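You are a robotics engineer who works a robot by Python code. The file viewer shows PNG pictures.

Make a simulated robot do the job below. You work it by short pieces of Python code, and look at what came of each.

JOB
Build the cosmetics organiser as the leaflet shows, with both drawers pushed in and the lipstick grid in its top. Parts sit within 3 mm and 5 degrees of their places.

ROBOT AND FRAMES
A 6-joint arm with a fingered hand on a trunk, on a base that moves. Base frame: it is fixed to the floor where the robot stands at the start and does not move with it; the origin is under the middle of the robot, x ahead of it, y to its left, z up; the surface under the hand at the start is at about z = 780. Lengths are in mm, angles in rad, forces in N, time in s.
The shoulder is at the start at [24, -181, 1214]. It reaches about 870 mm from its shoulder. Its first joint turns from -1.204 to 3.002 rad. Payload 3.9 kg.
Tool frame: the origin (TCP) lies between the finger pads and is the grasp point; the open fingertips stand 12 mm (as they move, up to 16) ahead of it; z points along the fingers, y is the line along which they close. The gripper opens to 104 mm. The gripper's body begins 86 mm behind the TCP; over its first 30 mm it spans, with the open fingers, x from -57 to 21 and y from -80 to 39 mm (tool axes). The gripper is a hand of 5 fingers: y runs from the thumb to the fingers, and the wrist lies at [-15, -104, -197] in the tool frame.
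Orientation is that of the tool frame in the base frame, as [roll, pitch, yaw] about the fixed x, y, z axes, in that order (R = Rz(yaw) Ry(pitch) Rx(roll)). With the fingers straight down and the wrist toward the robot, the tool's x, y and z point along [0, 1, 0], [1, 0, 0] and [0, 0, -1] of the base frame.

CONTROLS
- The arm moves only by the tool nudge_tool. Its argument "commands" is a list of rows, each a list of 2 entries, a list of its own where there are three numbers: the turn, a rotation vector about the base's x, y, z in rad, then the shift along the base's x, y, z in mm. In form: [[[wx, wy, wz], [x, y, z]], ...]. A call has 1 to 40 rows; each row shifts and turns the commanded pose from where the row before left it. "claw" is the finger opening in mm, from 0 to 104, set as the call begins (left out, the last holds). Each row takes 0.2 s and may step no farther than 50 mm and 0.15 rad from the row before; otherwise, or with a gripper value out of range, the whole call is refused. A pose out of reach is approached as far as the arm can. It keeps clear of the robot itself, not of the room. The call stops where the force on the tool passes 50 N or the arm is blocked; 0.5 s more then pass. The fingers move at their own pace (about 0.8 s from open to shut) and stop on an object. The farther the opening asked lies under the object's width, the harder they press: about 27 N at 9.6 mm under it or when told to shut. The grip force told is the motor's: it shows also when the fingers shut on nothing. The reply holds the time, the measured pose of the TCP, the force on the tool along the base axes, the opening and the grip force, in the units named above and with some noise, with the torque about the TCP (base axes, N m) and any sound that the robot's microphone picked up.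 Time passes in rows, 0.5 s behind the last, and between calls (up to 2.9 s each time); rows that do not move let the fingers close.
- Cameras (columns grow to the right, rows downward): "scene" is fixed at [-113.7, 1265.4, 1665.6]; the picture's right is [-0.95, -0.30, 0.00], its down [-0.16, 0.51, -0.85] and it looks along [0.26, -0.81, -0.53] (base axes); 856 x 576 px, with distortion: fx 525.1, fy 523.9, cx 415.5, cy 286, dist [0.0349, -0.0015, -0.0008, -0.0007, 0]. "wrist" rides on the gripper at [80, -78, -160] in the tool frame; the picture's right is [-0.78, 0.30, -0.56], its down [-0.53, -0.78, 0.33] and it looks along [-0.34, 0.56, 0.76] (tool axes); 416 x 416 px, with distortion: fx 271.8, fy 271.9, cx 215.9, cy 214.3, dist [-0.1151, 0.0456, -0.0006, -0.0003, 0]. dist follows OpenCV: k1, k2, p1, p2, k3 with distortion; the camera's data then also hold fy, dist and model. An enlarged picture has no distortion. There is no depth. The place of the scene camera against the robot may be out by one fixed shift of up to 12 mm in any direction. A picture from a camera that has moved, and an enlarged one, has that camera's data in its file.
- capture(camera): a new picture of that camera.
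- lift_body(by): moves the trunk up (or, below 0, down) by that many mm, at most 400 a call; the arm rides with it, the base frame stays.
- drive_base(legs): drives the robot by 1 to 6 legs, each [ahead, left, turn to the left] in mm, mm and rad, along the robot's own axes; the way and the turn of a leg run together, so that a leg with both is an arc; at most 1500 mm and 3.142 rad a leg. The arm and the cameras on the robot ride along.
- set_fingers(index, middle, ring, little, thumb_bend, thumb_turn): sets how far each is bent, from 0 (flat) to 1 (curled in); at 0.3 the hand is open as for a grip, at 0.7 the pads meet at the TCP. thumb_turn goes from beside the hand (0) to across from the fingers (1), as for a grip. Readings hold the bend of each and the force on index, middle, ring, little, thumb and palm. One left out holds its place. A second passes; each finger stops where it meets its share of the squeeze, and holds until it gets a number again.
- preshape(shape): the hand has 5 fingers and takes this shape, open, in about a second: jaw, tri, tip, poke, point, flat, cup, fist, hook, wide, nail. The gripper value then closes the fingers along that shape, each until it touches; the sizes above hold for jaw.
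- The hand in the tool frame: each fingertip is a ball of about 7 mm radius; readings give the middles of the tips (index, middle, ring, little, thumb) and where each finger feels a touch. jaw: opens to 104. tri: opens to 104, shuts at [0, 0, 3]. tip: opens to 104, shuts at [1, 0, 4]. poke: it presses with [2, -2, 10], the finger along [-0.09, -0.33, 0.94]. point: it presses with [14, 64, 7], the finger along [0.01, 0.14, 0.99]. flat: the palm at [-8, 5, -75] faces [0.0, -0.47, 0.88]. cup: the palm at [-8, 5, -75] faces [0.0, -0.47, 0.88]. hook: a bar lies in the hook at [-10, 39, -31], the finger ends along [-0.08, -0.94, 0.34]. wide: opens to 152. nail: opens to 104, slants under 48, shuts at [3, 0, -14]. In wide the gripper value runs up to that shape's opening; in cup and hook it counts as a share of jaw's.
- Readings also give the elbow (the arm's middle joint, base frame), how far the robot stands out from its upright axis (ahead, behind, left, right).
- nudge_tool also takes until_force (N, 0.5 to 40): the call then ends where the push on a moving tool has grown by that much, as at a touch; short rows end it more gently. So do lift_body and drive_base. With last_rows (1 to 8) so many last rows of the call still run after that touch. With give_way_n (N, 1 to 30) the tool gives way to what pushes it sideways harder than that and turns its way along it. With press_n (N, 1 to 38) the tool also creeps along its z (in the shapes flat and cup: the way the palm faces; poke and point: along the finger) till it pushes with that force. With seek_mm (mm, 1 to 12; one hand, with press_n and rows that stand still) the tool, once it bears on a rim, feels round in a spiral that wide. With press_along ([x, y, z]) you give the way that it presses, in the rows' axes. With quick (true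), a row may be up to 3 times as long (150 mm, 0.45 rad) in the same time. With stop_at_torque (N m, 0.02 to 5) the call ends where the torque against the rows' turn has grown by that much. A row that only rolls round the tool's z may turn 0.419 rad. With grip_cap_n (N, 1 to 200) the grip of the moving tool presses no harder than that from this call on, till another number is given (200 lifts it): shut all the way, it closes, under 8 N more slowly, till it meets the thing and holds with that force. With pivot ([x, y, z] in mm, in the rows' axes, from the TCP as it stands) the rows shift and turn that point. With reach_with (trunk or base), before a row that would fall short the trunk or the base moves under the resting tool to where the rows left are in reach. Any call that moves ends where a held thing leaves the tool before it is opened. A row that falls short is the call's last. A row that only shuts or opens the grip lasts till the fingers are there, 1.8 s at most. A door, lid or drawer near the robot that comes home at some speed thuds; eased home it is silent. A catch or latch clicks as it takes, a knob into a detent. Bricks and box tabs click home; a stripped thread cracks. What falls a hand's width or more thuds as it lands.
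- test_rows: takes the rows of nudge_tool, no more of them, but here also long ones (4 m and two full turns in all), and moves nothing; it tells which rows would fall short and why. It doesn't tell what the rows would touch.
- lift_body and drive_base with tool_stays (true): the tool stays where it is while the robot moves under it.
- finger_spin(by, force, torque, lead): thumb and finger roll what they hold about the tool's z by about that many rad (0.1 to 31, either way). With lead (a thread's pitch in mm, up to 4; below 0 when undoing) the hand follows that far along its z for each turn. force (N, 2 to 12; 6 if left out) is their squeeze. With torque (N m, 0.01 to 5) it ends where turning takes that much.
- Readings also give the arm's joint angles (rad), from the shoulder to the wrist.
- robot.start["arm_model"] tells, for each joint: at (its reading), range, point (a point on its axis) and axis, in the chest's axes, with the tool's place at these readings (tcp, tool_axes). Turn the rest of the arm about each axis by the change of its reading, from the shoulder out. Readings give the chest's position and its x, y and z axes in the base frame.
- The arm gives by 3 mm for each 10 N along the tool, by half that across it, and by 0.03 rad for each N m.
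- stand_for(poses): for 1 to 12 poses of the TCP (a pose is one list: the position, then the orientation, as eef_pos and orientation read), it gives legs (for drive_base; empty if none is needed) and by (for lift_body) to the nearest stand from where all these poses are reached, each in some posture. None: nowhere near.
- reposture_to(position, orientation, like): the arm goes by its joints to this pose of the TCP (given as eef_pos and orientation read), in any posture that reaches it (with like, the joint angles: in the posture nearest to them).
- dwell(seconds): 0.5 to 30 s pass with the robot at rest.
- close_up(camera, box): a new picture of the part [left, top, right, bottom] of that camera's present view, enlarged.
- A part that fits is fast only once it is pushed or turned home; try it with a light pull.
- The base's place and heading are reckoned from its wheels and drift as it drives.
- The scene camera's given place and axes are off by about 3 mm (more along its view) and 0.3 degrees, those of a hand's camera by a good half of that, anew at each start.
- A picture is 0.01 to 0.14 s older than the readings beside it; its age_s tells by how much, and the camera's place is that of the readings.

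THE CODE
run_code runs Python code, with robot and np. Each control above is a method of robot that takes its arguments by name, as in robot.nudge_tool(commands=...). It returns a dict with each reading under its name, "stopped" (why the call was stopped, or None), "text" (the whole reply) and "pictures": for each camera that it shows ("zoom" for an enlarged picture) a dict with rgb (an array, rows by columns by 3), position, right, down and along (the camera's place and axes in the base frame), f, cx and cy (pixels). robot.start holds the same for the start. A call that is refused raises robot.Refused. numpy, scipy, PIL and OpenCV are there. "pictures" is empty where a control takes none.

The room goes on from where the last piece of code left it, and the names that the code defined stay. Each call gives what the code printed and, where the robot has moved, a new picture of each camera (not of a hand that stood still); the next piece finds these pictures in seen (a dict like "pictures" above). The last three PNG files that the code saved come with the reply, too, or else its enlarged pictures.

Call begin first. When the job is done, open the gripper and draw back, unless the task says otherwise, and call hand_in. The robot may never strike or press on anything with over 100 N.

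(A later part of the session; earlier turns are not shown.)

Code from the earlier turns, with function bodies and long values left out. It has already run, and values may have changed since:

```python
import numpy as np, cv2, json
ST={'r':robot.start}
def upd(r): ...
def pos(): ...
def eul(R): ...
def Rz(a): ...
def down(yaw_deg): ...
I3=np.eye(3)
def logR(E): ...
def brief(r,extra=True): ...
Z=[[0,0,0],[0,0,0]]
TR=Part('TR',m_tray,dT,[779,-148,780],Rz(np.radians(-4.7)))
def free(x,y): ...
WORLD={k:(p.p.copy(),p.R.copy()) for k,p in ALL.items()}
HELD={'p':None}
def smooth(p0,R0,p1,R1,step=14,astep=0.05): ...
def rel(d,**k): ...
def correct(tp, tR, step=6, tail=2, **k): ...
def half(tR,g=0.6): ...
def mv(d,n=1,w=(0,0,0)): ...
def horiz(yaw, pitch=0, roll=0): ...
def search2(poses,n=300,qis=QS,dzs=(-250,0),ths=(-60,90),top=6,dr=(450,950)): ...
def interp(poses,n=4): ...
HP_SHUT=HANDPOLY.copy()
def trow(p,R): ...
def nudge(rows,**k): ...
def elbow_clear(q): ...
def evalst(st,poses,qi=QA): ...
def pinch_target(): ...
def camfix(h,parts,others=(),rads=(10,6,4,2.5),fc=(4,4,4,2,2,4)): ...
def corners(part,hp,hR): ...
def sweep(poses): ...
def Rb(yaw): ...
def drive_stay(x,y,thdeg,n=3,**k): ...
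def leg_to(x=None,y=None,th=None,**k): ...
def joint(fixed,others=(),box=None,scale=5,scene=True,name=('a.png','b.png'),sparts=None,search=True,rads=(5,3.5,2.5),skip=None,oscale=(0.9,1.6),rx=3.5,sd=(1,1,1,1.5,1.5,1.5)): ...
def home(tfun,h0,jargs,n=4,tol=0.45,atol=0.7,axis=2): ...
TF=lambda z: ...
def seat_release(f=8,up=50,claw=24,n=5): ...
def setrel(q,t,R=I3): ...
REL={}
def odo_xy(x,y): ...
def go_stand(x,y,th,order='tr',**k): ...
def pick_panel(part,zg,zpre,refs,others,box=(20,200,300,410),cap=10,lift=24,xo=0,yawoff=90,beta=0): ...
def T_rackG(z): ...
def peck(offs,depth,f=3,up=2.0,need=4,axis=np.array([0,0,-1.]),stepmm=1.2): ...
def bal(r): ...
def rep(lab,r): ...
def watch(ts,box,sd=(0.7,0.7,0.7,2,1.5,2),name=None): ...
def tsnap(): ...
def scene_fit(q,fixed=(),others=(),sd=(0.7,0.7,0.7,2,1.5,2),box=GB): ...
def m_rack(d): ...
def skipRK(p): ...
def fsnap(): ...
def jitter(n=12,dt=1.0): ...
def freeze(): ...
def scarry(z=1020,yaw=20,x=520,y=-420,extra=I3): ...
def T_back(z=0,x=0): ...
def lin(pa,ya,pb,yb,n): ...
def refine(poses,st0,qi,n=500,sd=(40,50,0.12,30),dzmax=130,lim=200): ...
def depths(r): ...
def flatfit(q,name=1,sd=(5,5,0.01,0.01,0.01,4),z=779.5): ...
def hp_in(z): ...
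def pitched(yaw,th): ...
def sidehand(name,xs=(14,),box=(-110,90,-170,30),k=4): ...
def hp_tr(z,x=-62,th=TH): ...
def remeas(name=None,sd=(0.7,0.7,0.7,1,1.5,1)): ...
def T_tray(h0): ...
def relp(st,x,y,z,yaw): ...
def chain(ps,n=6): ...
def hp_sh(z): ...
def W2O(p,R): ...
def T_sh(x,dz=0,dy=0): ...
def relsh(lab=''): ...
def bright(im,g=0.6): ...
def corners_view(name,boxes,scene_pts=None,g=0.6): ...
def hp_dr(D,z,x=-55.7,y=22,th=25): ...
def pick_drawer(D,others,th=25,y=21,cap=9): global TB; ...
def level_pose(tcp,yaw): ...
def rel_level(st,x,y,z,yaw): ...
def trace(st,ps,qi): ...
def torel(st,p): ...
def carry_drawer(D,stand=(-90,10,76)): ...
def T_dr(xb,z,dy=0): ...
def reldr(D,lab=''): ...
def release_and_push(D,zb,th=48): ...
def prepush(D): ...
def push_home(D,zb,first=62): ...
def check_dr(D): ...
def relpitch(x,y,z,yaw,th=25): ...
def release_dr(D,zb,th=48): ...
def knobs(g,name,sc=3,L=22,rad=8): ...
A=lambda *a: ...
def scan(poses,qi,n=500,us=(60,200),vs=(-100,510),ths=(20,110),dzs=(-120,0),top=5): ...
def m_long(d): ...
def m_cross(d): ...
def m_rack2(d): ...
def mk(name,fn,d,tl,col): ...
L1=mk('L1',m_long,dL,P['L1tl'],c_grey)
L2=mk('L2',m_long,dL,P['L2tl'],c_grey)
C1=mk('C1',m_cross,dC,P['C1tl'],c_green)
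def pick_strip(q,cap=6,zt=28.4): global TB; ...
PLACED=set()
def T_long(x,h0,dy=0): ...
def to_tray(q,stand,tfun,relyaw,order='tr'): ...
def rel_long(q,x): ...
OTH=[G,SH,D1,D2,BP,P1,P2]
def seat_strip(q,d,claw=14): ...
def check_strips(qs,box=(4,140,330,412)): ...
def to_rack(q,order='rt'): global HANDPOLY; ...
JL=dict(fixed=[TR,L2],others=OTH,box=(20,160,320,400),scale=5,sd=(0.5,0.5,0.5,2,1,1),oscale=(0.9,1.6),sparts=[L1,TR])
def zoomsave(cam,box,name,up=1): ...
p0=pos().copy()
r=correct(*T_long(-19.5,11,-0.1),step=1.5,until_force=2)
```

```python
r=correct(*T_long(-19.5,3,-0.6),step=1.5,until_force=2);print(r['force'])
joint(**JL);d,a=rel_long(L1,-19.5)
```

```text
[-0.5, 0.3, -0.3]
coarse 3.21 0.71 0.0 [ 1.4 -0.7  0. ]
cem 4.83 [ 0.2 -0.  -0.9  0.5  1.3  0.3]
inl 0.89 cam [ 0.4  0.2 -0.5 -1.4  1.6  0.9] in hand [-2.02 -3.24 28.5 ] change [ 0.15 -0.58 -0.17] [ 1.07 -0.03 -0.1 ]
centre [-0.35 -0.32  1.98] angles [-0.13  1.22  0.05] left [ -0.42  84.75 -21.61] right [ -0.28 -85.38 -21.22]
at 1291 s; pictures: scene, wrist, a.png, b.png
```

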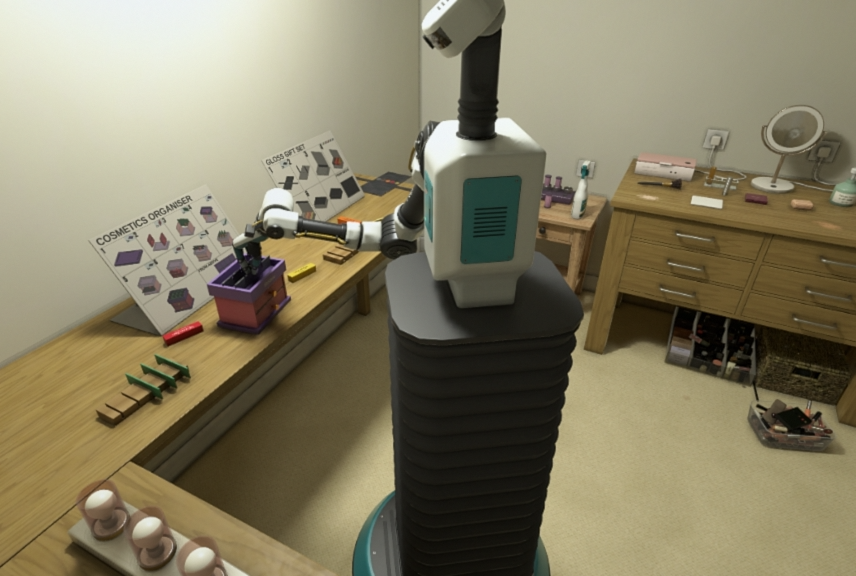

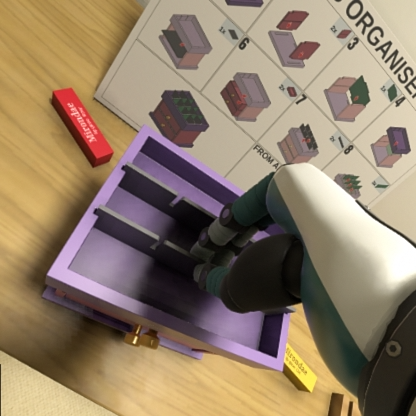

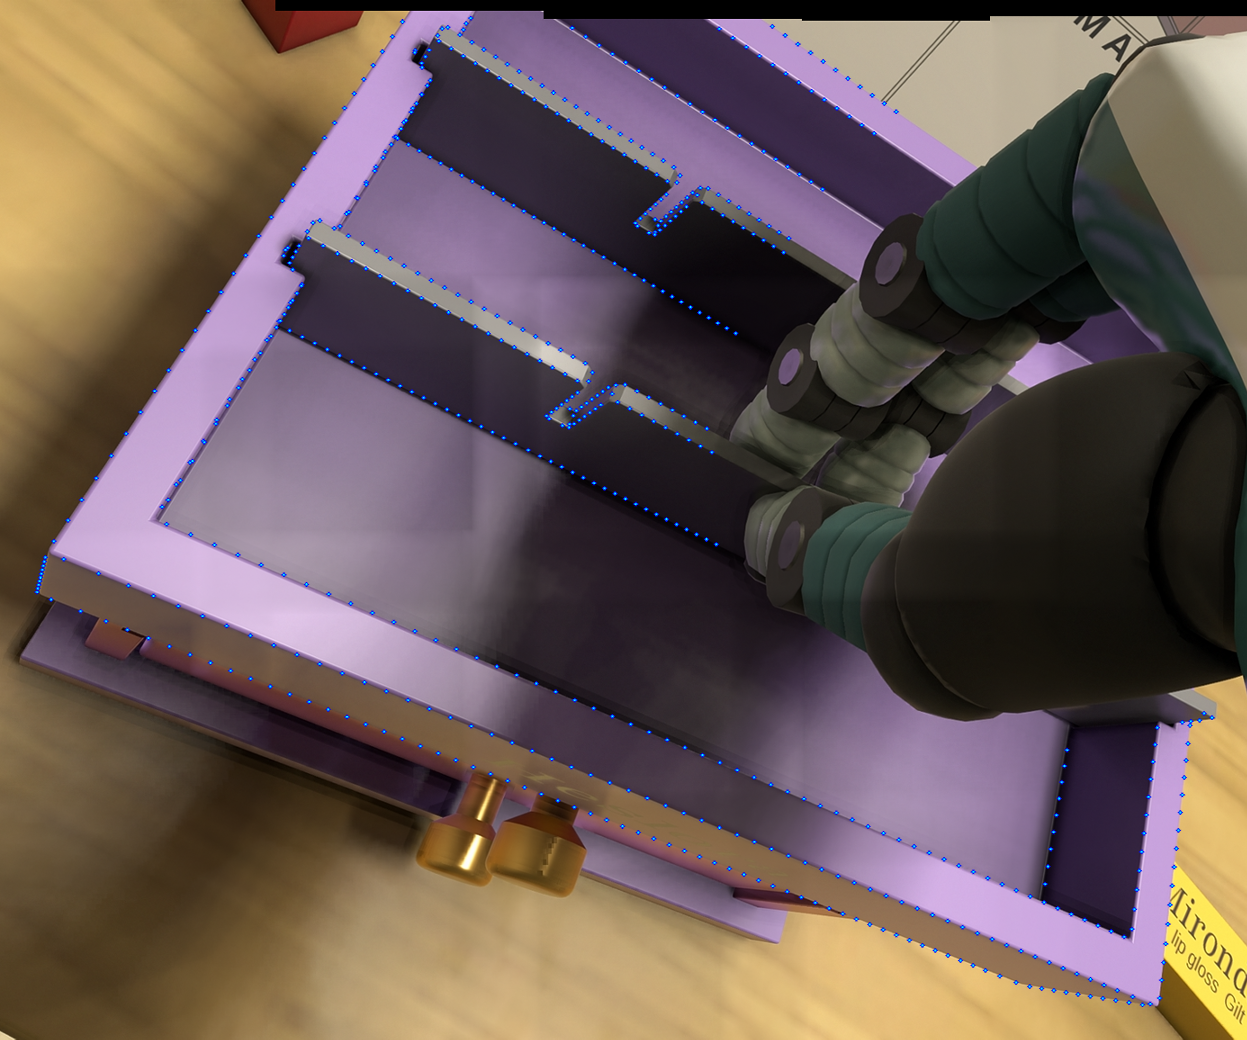

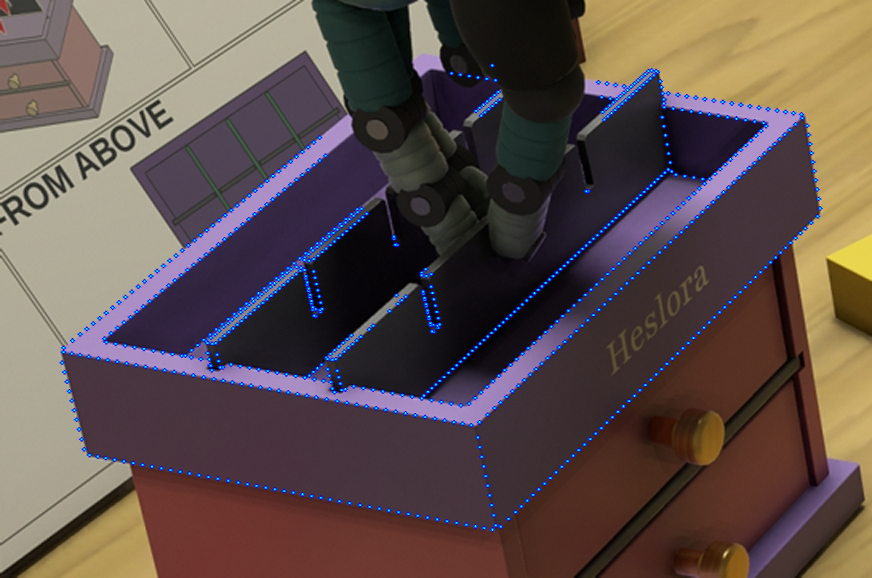

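```python
z0=pos()[2]
r=nudge(mv([0,0,-4],6),until_force=2);print('went',round(z0-pos()[2],1),r['stopped'],r['force']);rep('',r)
r=nudge([Z]*4,claw=14);HELD['p']=None;rep('open',r)
r=nudge(smooth(np.zeros(3),I3,[0,0,45],I3,6)+[Z]*2,until_force=3);print(r['stopped'])
HANDPOLY=HP_SHUT
PLACED.add('L1');setrel(L1,REL['TR'][0]+[-19.5,-0.4,10.7],Rz(-np.pi/2));check_strips([L1,L2])
```

```text
went 2.1 stopped in row 6: the force on the tool changed by as much as was asked; the commanded pose now lies on the row's line, as far along as the tool got [0.0, -0.5, 0.1]
 ff [1.9, 1.4, 0.0, 0.1, 3.4] y [4.2, 5.0, -8.4, -6.5, -7.1] z [3.8, 3.6] 3.4 bal 0.3 gap 0.2 [0.7, 0.71, 1.0, 1.0, 0.7, 1.0]
open ff [0.0, 0.4, 0.0, 0.0, 0.0] y [14.4, 13.9, -6.8, -8.0, -14.7] z [4.3, 3.5] 3.2 bal -3.9 gap 13.9 [0.65, 0.65, 0.95, 0.96, 0.65, 1.0]
None
coarse 3.36 1.06 -0.09999999999999998 [1. 0. 0.]
fit n 347 med 0.31 inl 0.88
   cam 0 [-0.21  0.75 -1.66 -0.13 -1.91 -2.24]
reloc: moved [ 0.9 -0.6 -0.4] TR [719.3 141.  885.9] [-0.    0.11 -4.13]
inl 0.8993464052287582
L1 [-19.73  -0.42  10.89] [  0.04  -0.16 -90.03]
L2 [19.34 -0.8  10.78] [ -0.06  -0.24 -90.12]
at 1297 s; pictures: scene, wrist, a.png, b.png
```

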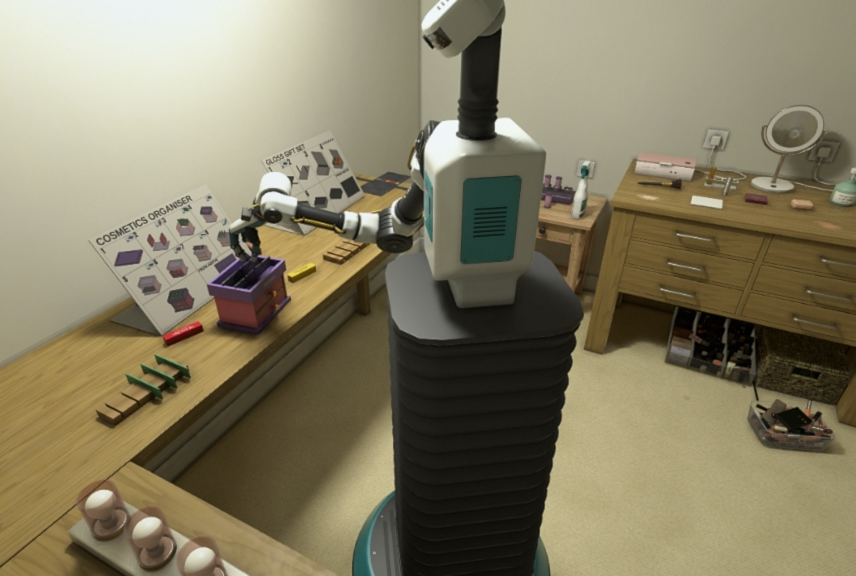

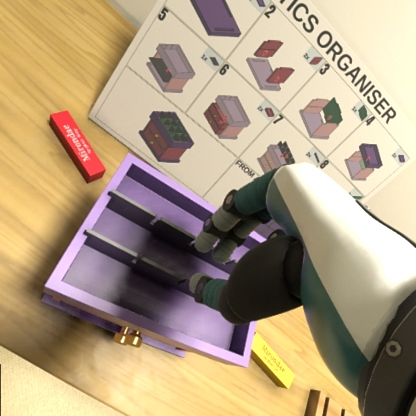

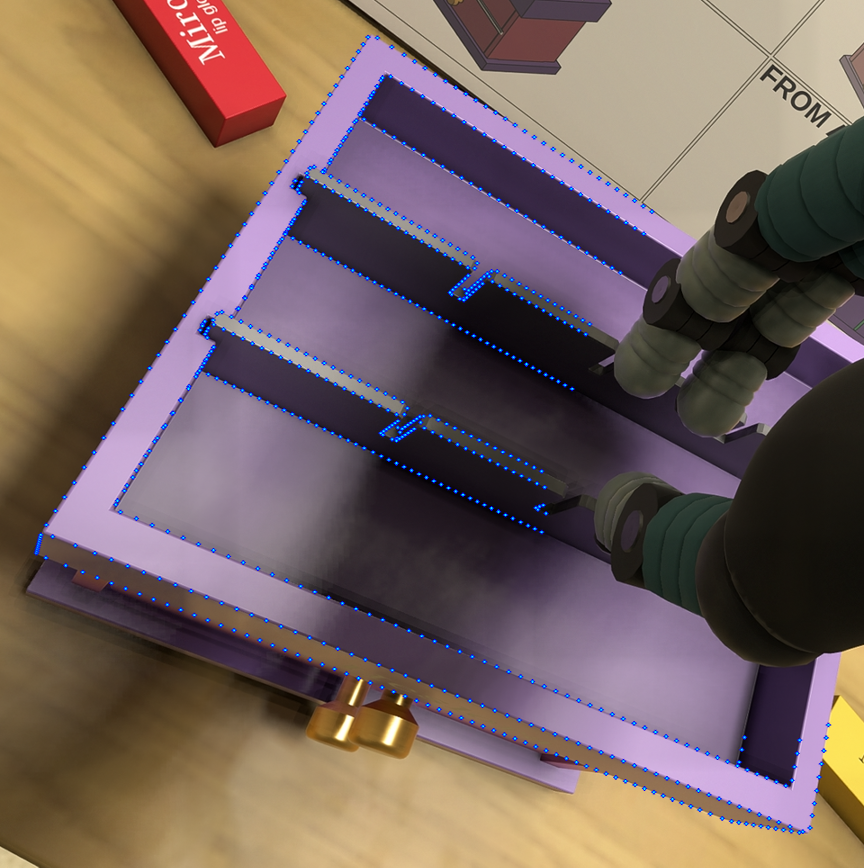

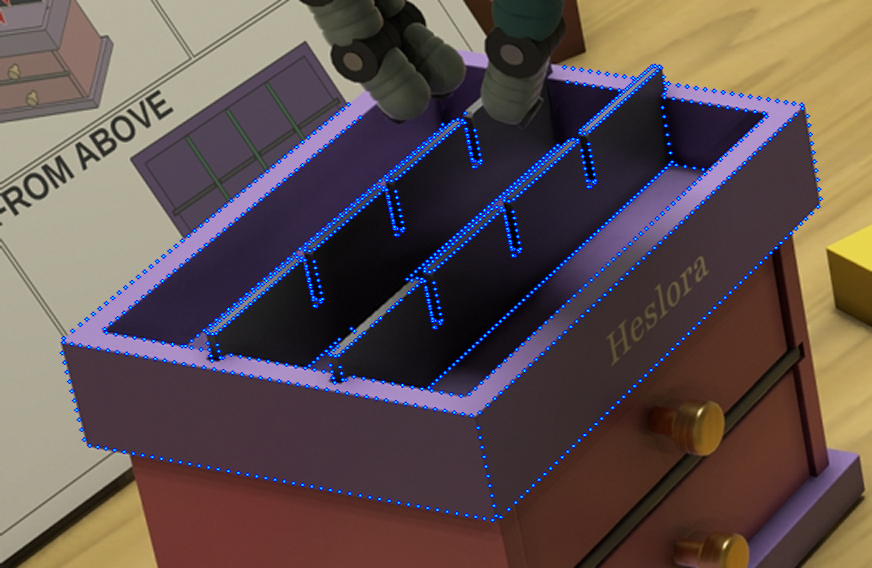

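```python
rel(np.array([0,0,45.]),step=11)
to_rack(C1)
brief(ST['r']);print(C1.p,np.degrees(eul(C1.R)), C1.d)
```

```text
t 1306.0 pos [ 833.5  461.  1003.9] ori [179.9  -0.2 162.1] F [0.2, -0.2, 0.6] M [0.03, 0.01, -0.01] gap 13.9 gf 0.0 stop None
   q [0.211, 0.829, 0.0, 1.833, 0.981, -1.311, -0.145] base [219.1, 330.7, 0.904] ff [0.0, 0.0, 0.0, 0.0, 0.1, 0.0] chest [207.7, 305.4, 1326.3]
coarse 2.87 0.64 -0.5 [  0. -11.   0.]
fit n 885 med 0.19 inl 0.85
   cam 0 [-0.57 -0.34  0.69  0.39 -1.19  0.22]
reloc: moved [  0.4 -10.9  -2.2] C1 [811.5 490.9 785.5] [ -0.02  -0.05 -15.84]
t 1308.6 pos [824.6 475.9 914.9] ori [-179.9    0.1  164.6] F [0.2, -0.3, 1.1] M [0.03, -0.01, 0.0] gap 13.9 gf 0.0 stop None
   q [0.194, 0.628, 0.0, 1.669, 0.852, -1.23, -0.349] base [219.0, 330.8, 0.904] ff [0.0, 0.1, 0.1, 0.0, 0.0, 0.0] chest [205.1, 308.4, 1326.9]
[811.485 490.893 785.462] [ -0.021  -0.052 -15.845] {'L': np.float64(114.11292698288729), 't': np.float64(2.9834583481260344), 'H': np.float64(31.406002390354935), 'sp': 19.4, 'sw': 3.9, 'sd': 16.2}
at 1309 s; pictures: scene, wrist, a.png
```

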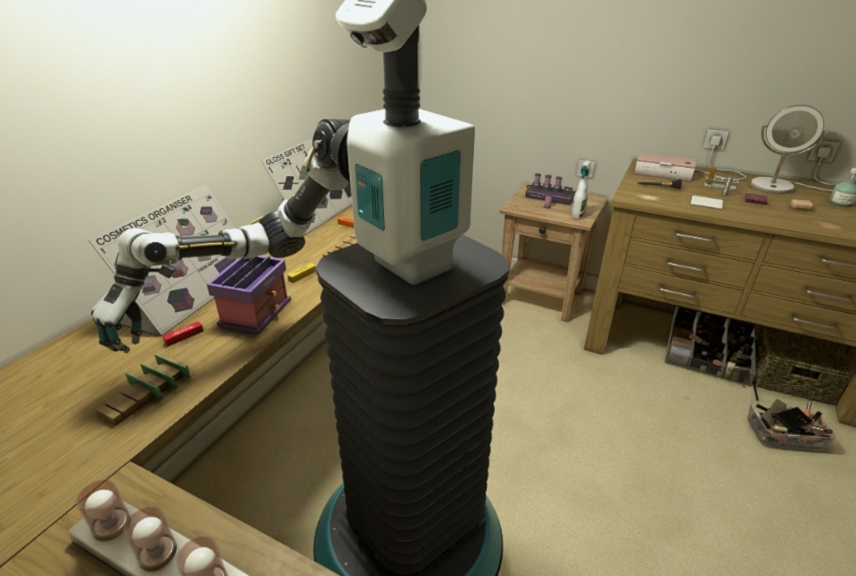

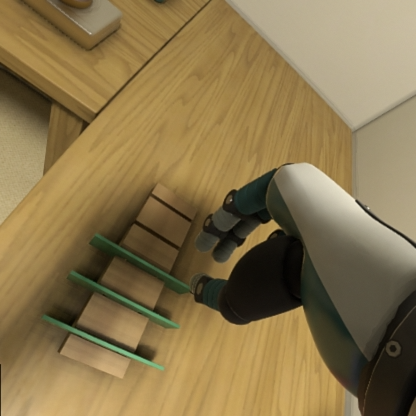

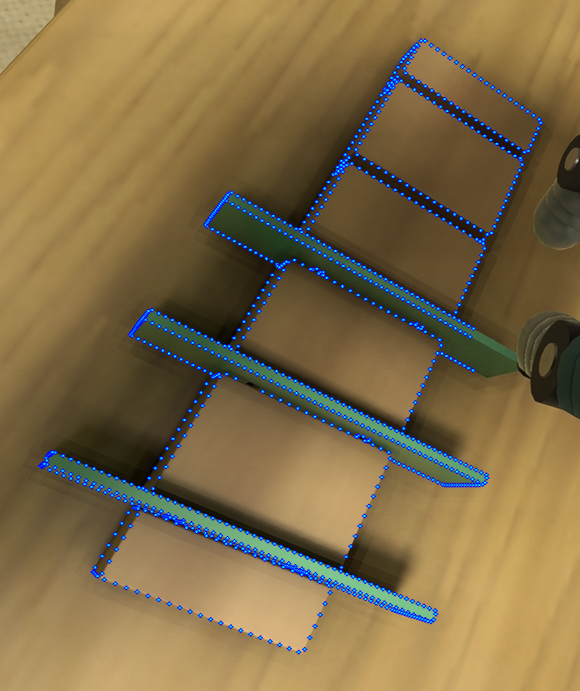

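```python
ok=pick_strip(C1);print(ok)
r=ST['r'];print([k for k in r.keys()])
```

```text
coarse 3.09 1.32 0.0 [-0.8 -0.4 -0. ]
fit n 654 med 0.28 inl 0.88
   cam 0 [-0.22 -0.26 -0.64  1.   -1.03 -0.55]
reloc: moved [-0.   0.1  0.5] C1 [810.6 490.6 785.9] [ -0.09  -0.01 -15.81]
coarse 3.18 1.29 0.0 [0.3 0.9 0. ]
fit n 625 med 0.26 inl 0.89
   cam 0 [ 0.1   0.31 -0.36 -1.25 -0.58  0.16]
reloc: moved [-0.2 -0.1  0.4] C1 [810.7 491.4 786.3] [ -0.03   0.04 -15.82]
t 1315.7 pos [808.6 491.5 815.4] ori [-179.9   -0.2  164.1] F [0.5, -1.0, -0.7] M [-0.02, 0.01, 0.01] gap 13.9 gf 0.0 stop None
in ff [0.0, 0.0, 0.0, 0.0, 0.1] y [14.4, 13.9, -6.8, -8.0, -14.7] z [4.3, 3.5] 3.2 bal 0.0 gap 13.9 [0.65, 0.64, 0.95, 0.96, 0.65, 1.0]
shut ff [2.0, 3.3, 0.1, 0.0, 5.1] y [7.4, 5.3, -6.8, -6.7, -8.2] z [4.4, 3.4] 2.9 bal -13.1 gap 0.1 [0.7, 0.7, 1.0, 1.0, 0.7, 1.0]
frozen ff [2.1, 3.3, 0.0, 0.1, 5.1] y [7.4, 5.3, -8.0, -6.9, -8.2] z [4.4, 3.4] 2.9 bal -13.3 gap 1.4 [0.7, 0.7, 1.0, 1.0, 0.7, 1.0]
[[9.4, 1.3, 4.9], [-8.9, 0.8, 4.7], None, None, [0.3, -2.2, 2.8]] [0.4, 1.1, -0.2]
lift ff [2.4, 2.9, 0.1, 0.1, 5.3] y [7.4, 5.3, -8.0, -6.9, -8.2] z [4.4, 3.4] 2.9 bal -9.5 gap 1.7 [0.7, 0.7, 1.0, 1.0, 0.7, 1.0]
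None [0.56, -0.09, -0.3]
cem 4.17 [-1.2 -0.7  1.7 -1.3  1.8 -2.1]
inl 0.95 in hand [-0.59 -1.76 27.67] change [ 1.24 -1.43 -1.44] [1.83 0.71 2.11]
True
['stopped', 'text', 'clock', 'eef_pos', 'orientation', 'force', 'mean force', 'moment', 'finger_gap', 'grasp_force', 'shape', 'bend', 'finger forces', 'fingertips', 'touch', 'joint angles', 'elbow', "joints allow a turn about the tool's z of", 'trunk travel left (down, up)', 'robot x, y, heading', 'stands out', 'chest position', 'chest axes', 'pictures']
at 1321 s; pictures: scene, wrist, c.png, a.png, b.png
```

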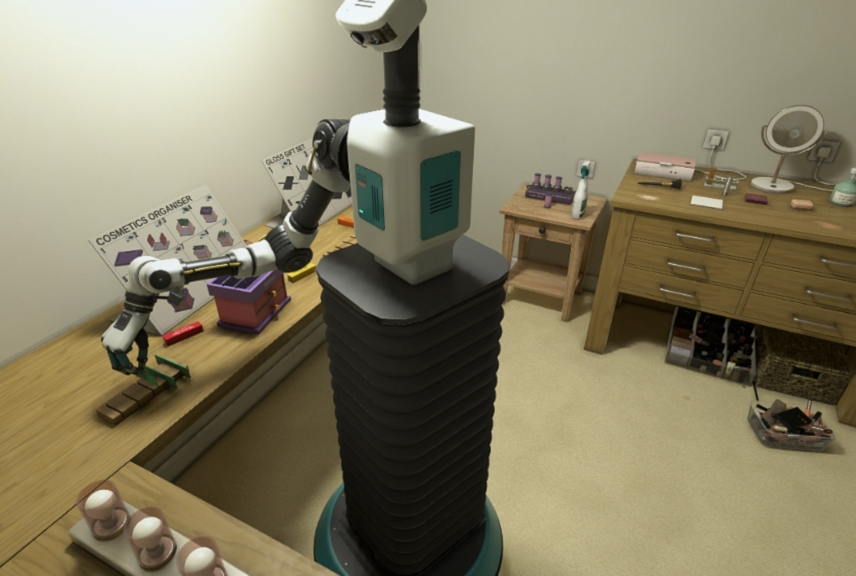

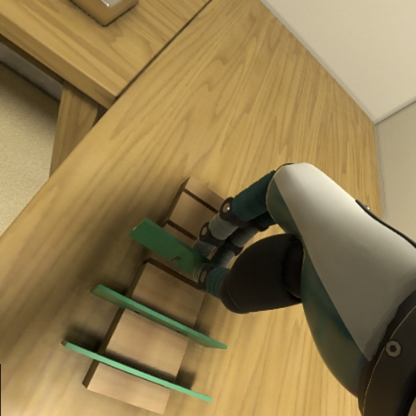

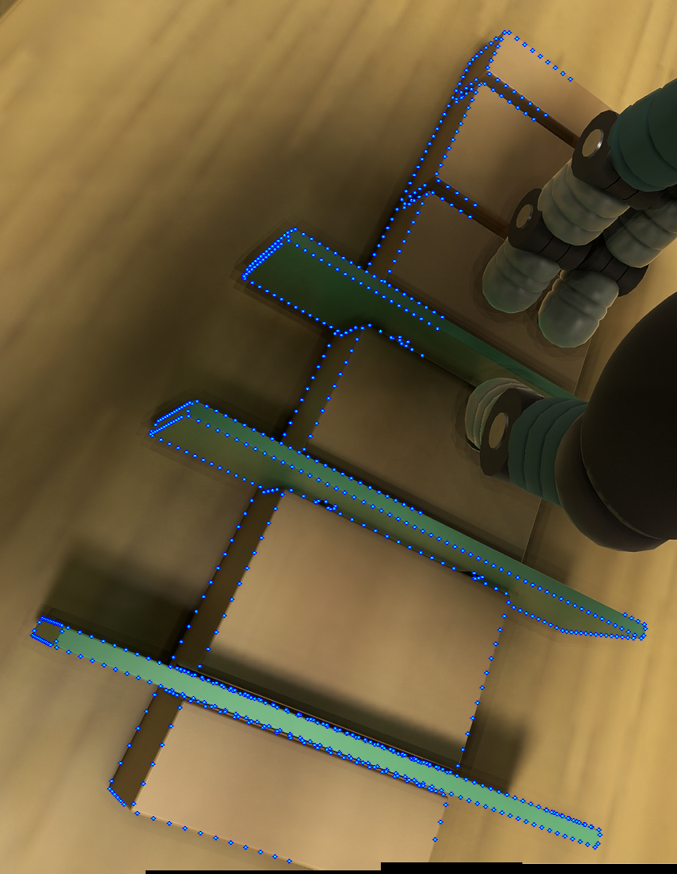

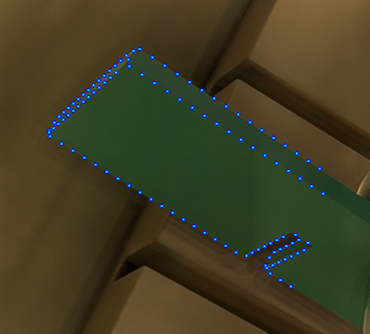

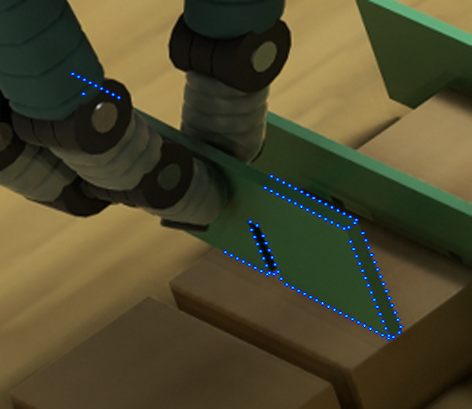

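```python
TW=WORLD['TR'][0] if 'TR' in WORLD else None
print(TW, WORLD['BP'][0])
c=np.array([708.8,205.8,923.])
poses=[(c+[0,y,z],down(90)) for y in (41,0,-41) for z in (70,0)]
for st in [(90,-8,62),(76,112,52),(170,37,55),(150,60,55),(130,100,50),(120,40,58),(180,100,50)]:
    mm,Q,sm=evalst((st[0],st[1],np.radians(st[2]),110),poses)
    print(st,free(st[0],st[1]),round(mm,2),round(sm),None if Q is None else (Q[0].round(2),Q[-1].round(2)))
```

```text
[708.741 205.519 884.398] [708.843 205.619 779.998]
(90, -8, 62) True 0.8 63 (array([ 0.37,  0.6 ,  0.  ,  1.33,  0.95, -1.21, -0.68]), array([ 0.15,  0.7 ,  0.  ,  1.3 ,  1.15, -1.02, -0.81]))
(76, 112, 52) True 0.73 64 (array([ 0.33,  0.63,  0.  ,  1.37,  1.06, -1.28, -0.82]), array([ 0.17,  0.73,  0.  ,  1.24,  1.26, -1.12, -1.03]))
(170, 37, 55) True 0.68 73 (array([ 0.19,  0.46,  0.  ,  1.68,  0.82, -1.31, -0.57]), array([-0.04,  0.61,  0.  ,  1.64,  1.  , -1.06, -0.68]))
(150, 60, 55) True 0.72 69 (array([ 0.17,  0.55,  0.  ,  1.65,  0.91, -1.26, -0.59]), array([-0.05,  0.69,  0.  ,  1.59,  1.1 , -1.02, -0.73]))
(130, 100, 50) True 0.69 73 (array([ 0.24,  0.53,  0.  ,  1.58,  0.95, -1.32, -0.7 ]), array([ 0.05,  0.66,  0.  ,  1.49,  1.14, -1.1 , -0.88]))
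(120, 40, 58) True 0.78 69 (array([ 0.23,  0.6 ,  0.  ,  1.53,  0.96, -1.23, -0.62]), array([ 0.01,  0.72,  0.  ,  1.47,  1.15, -1.01, -0.77]))
(180, 100, 50) True 0.62 66 (array([ 0.11,  0.5 ,  0.  ,  1.78,  0.88, -1.32, -0.6 ]), array([-0.11,  0.66,  0.  ,  1.7 ,  1.07, -1.05, -0.74]))
at 1321 s; pictures: none, as the robot has not moved
```

```python
def gy(): return np.mean([(TR.R.T@(q.p-TR.p))[1] for q in (L1,L2)])
def gx(): return np.mean([(TR.R.T@(q.p-TR.p))[0] for q in (L1,L2)])
def T_cross(k,h0,dx=0,dy=0): return TR.p+TR.R@[gx()+dx,gy()+k*40.87+dy,10.7+h0],TR.R.copy()
def rel_cross(q,k):
    o=np.array([gx(),gy()+k*40.87,10.7]);d=TR.R.T@(q.p-TR.p)-o;a=np.degrees(logR(TR.R.T@q.R))
    c=[TR.R.T@(q.p+q.R@[s*19.4,0,0]-TR.p)-[ (TR.R.T@(g.p-TR.p))[0],(TR.R.T@(g.p-TR.p))[1]+k*40.87,10.7+31.4] for s,g in((-1,L1),(1,L2))]
    print('centre',d.round(2),'angles',a.round(2),'front slot',c[0].round(2),'back slot',c[1].round(2));return d,a
print(gx(),gy())
STAND_C=(130,100,50)
to_tray(C1,STAND_C,lambda h0:T_cross(1,h0),28)
rep('over',ST['r']);rel_cross(C1,1)
```

```text
-0.19473156118625035 -0.6102956864912982
carry ff [2.5, 2.9, 0.0, 0.0, 5.3] y [7.4, 5.3, -8.0, -6.9, -8.2] z [4.4, 3.4] 2.9 bal -2.5 gap 1.7 [0.7, 0.7, 1.0, 1.0, 0.7, 1.0]
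t 1332.9 pos [ 748.9  126.8 1005. ] ori [180.    0.2 163.1] F [-0.6, -0.4, -0.4] M [0.01, -0.03, 0.03] gap 1.7 gf 5.4 stop None
   q [0.236, 0.845, 0.0, 1.801, 1.084, -1.332, -0.295] base [126.2, 72.5, 0.781] ff [2.4, 2.9, 0.1, 0.1, 5.3, 0.0] chest [109.6, 49.3, 1326.1]
coarse 2.75 0.92 0.0 [-1.  1.  0.]
fit n 920 med 0.43 inl 0.85
   cam 0 [-0.39  0.38 -0.22 -3.23 -0.52  4.64]
reloc: moved [-0.7  1.1 -0. ] TR [715.2 132.6 884.7] [ 0.18  0.04 -4.89]
over ff [2.4, 2.9, 0.0, 0.0, 5.3] y [7.4, 5.3, -8.0, -6.9, -8.2] z [4.4, 3.4] 2.9 bal -3.4 gap 1.7 [0.7, 0.7, 1.0, 1.0, 0.7, 1.0]
centre [ 1.77 -0.13 63.25] angles [-0.3   0.43  0.14] front slot [ 1.91 -0.36 32.  ] back slot [ 1.64  0.11 31.71]
at 1336 s; pictures: scene, wrist, c.png
```

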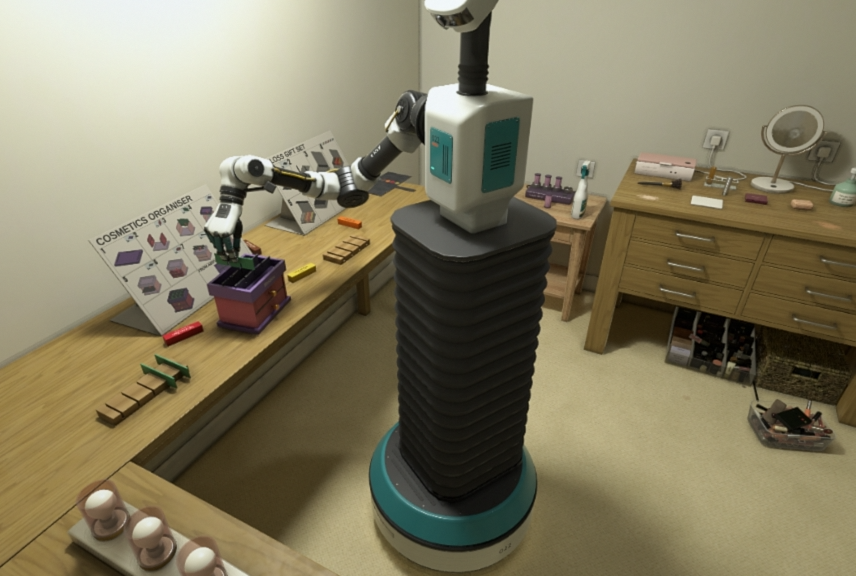

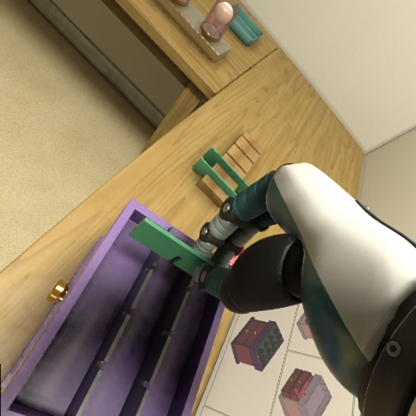

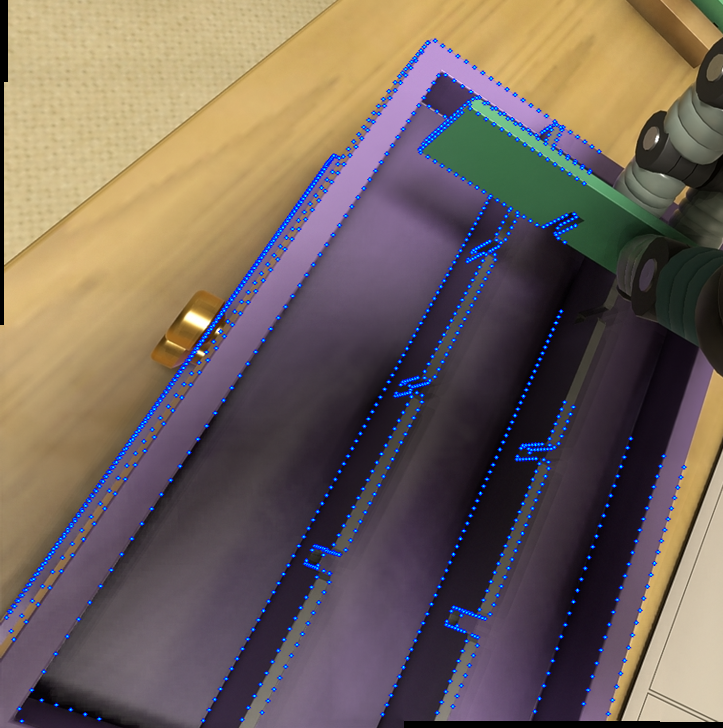

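```python
JC=dict(fixed=[TR,L1,L2],others=OTH,box=(20,170,260,412),scale=5,sd=(0.5,0.5,0.5,1.5,1.5,1.5),oscale=(0.9,1.6),sparts=[C1,TR])
correct(*T_cross(1,38.5),until_force=3);upd(robot.dwell(seconds=0.5))
joint(**JC);d,a=rel_cross(C1,1)
```

```text
coarse 2.64 0.82 0.0 [-0.3  1.4  0. ]
cem 4.95 [ 0.5  1.2 -1.6 -0.9 -0.8 -0.4]
inl 0.85 cam [-0.2  0.9 -1.5 -1.6 -2.6 -0.8] in hand [-0.92 -1.26 29.  ] change [-0.33  0.49  1.34] [0.48 0.03 0.1 ]
centre [ 0.81 -1.18 37.65] angles [-0.47 -0.5   0.03] front slot [ 0.94 -1.38  6.08] back slot [ 0.68 -0.98  6.42]
at 1339 s; pictures: scene, wrist, a.png, b.png
```

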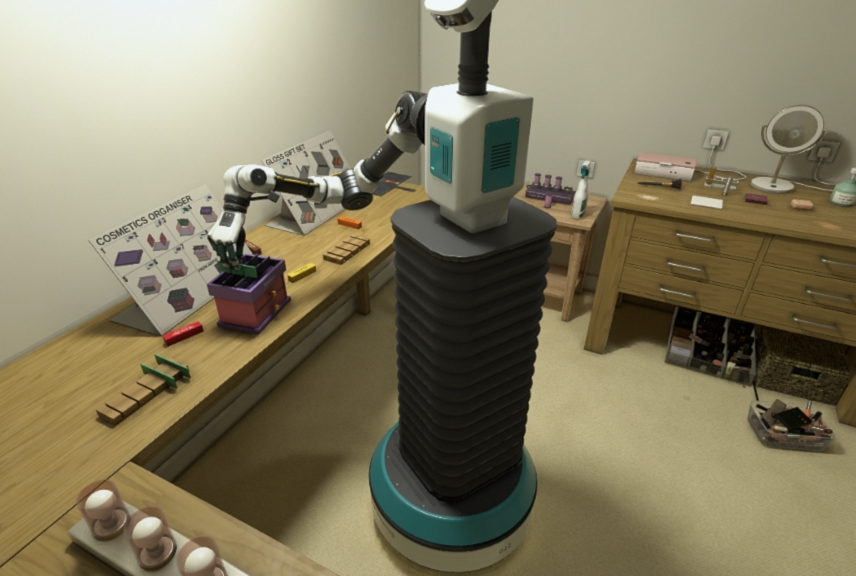

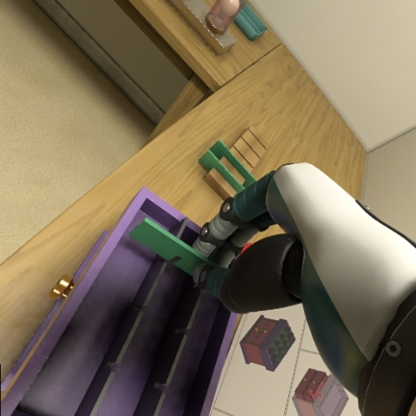

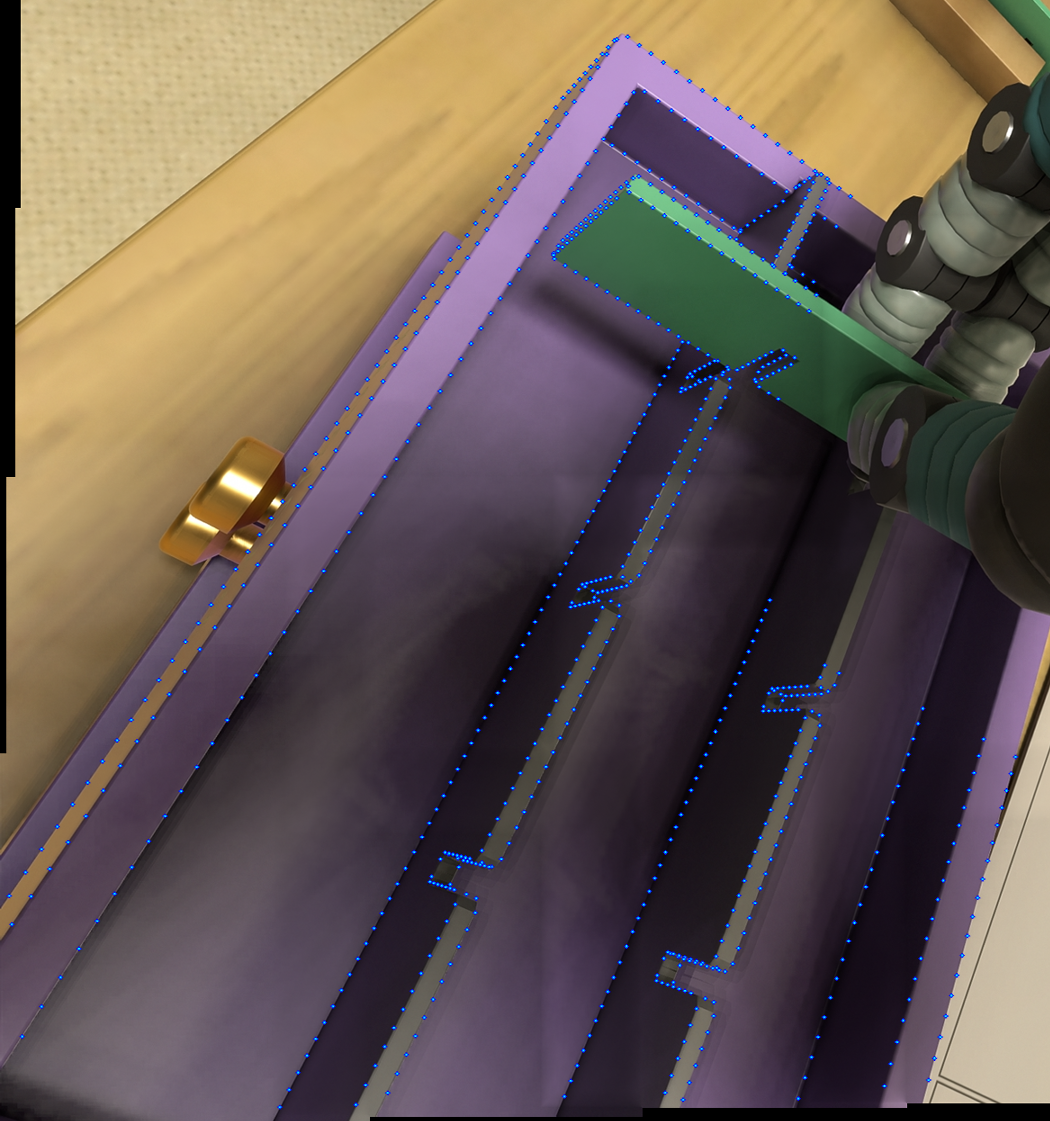

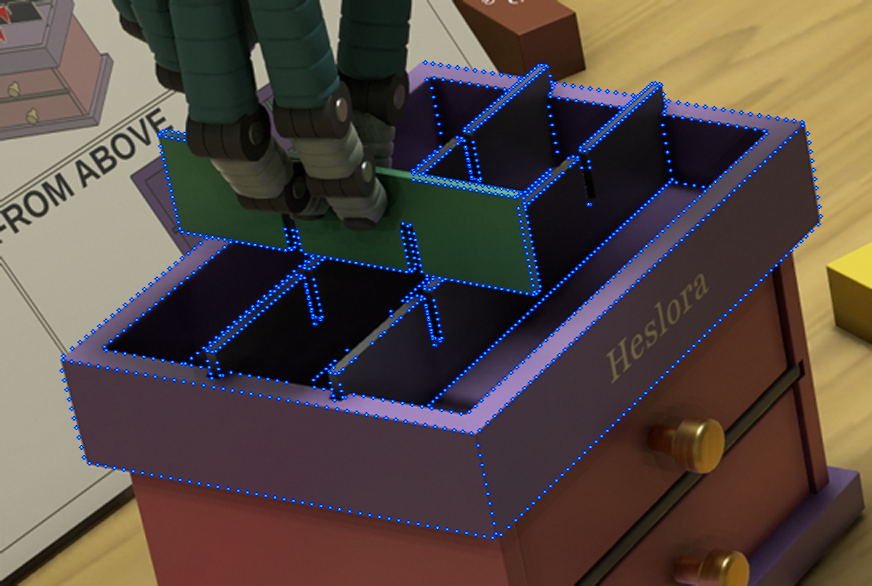

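```python
correct(*T_cross(1,33.8),until_force=3);upd(robot.dwell(seconds=0.5))
joint(**JC);d,a=rel_cross(C1,1);print(ST['r']['fingertips'])
zoomsave('wrist',(145,235,205,295),'c.png');
```

```text
coarse 2.36 0.73 0.0 [-1.7 -1.  -0. ]
cem 5.53 [-0.4 -0.9  1.5  0.6 -0.3 -0.1]
inl 0.85 cam [-0.5 -0.6  1.7  0.   0.5 -0.9] in hand [-0.86 -1.34 28.88] change [ 0.06 -0.07 -0.13] [-0.02  0.07  0.01]
centre [ 0.1   0.47 33.99] angles [-0.01  0.09 -0.04] front slot [0.23 0.29 2.62] back slot [-0.03  0.64  2.55]
[[8.6, 7.4, 4.4], [-9.4, 5.3, 3.4], [-25.1, -8.0, -64.7], [-36.7, -6.9, -70.2], [-0.6, -8.2, 2.9]]
at 1340 s; pictures: scene, wrist, a.png, b.png, c.png
```

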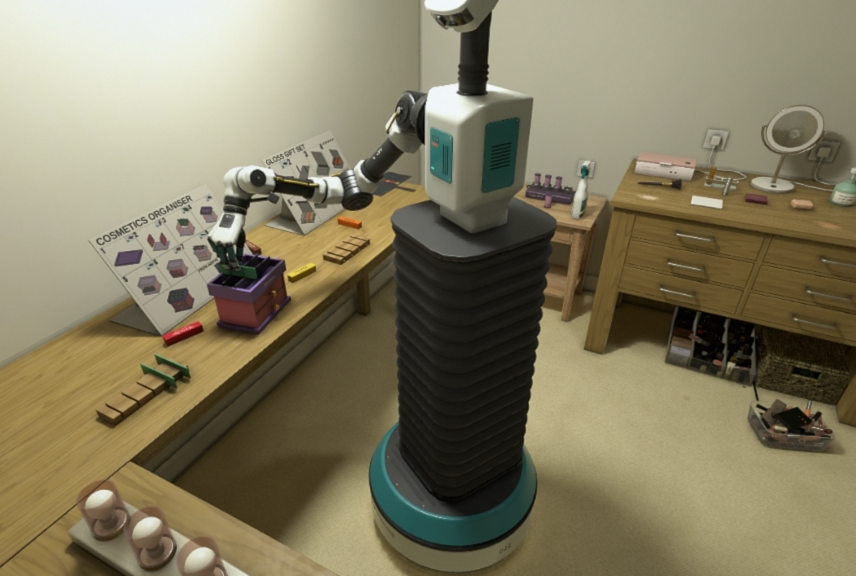

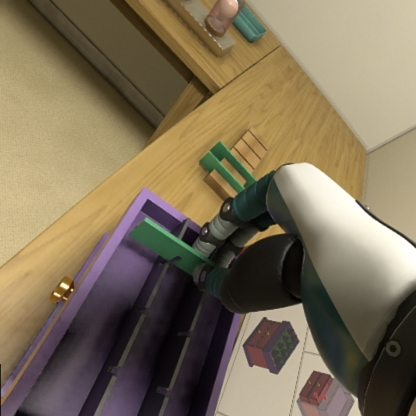

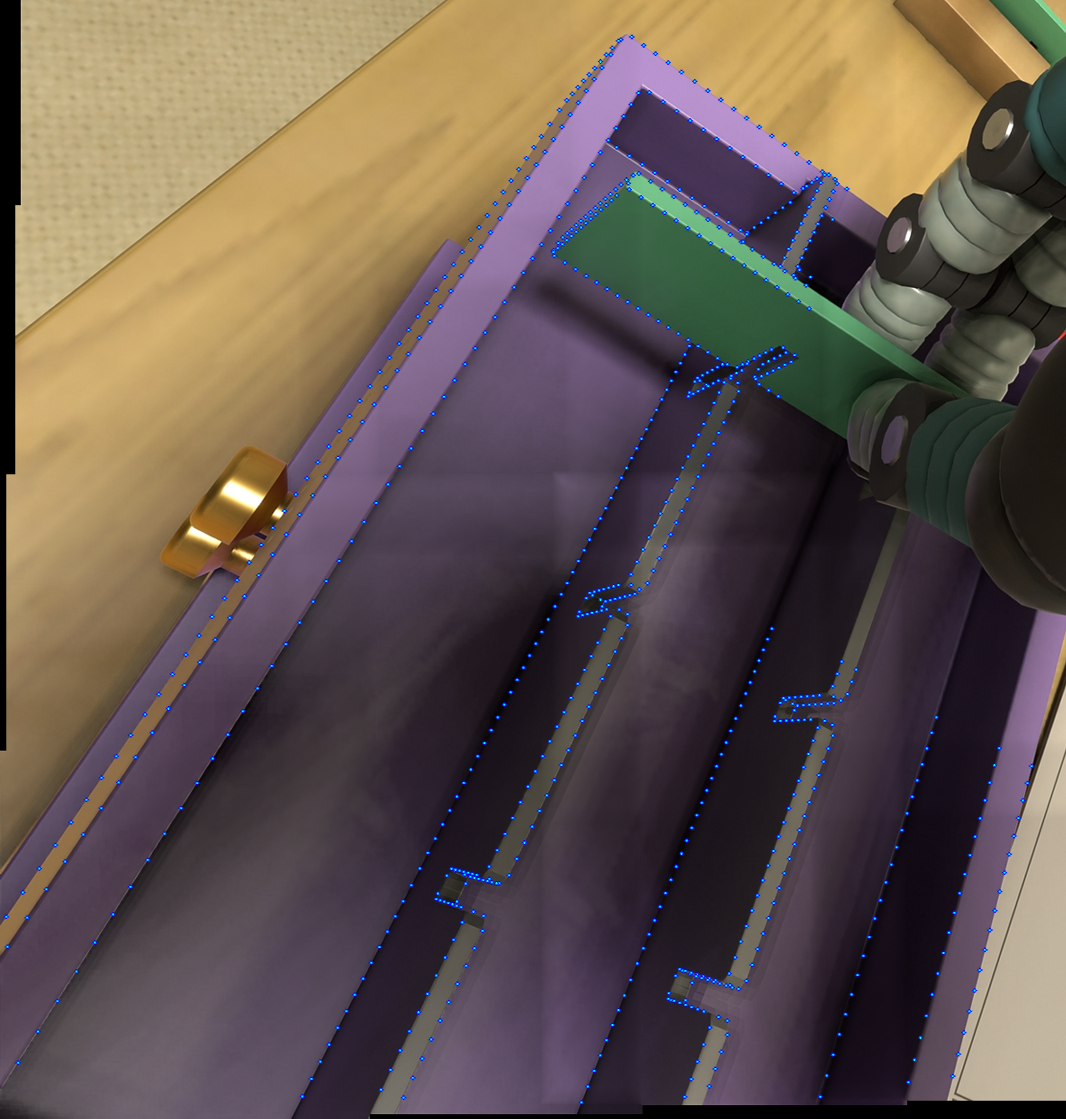

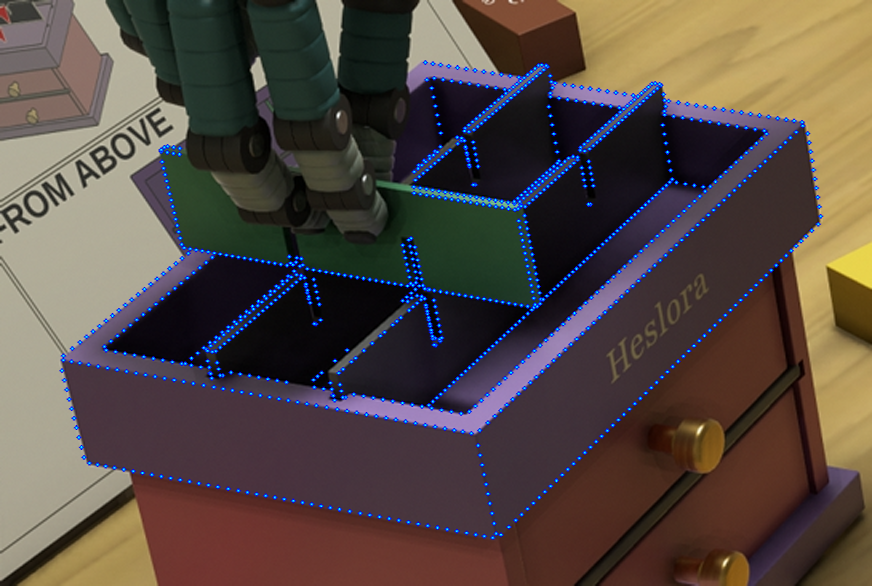

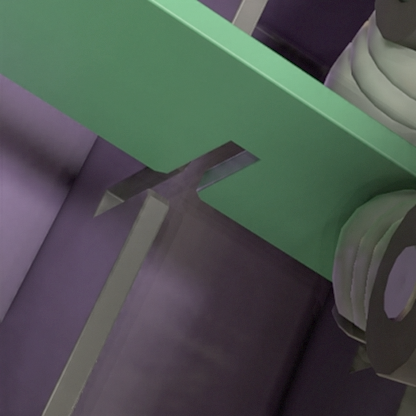

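```python
z0=pos()[2]
r=nudge(mv(TR.R@[-0.1,-0.35,-0.5],1)+[Z]+mv([0,0,-13],12)+[Z]*2,until_force=2);print(round(z0-pos()[2],1),r['stopped'],r['force']);rep('',r)
joint(**JC);d,a=rel_cross(C1,1)
```

```text
15.7 None [-0.3, 0.0, 0.5]
 ff [2.4, 2.8, 0.0, 0.1, 5.3] y [7.4, 5.3, -8.0, -6.9, -8.2] z [4.4, 3.4] 2.9 bal -6.2 gap 1.7 [0.7, 0.7, 1.0, 1.0, 0.7, 1.0]
coarse 2.9 0.76 0.0 [ 1.1 -0.7  0. ]
cem 4.83 [-0.   0.3 -0.5  0.5 -0.1  0.2]
inl 0.88 cam [ 0.1  0.2 -0.7  1.4  0.2 -1.2] in hand [-0.79 -1.39 28.9 ] change [ 0.07 -0.05  0.03] [ 0.14  0.05 -0.02]
centre [-0.18  0.27 18.96] angles [-0.16  0.15 -0.01] front slot [ -0.05   0.09 -12.39] back slot [ -0.31   0.46 -12.49]
at 1344 s; pictures: scene, wrist, a.png, b.png
```

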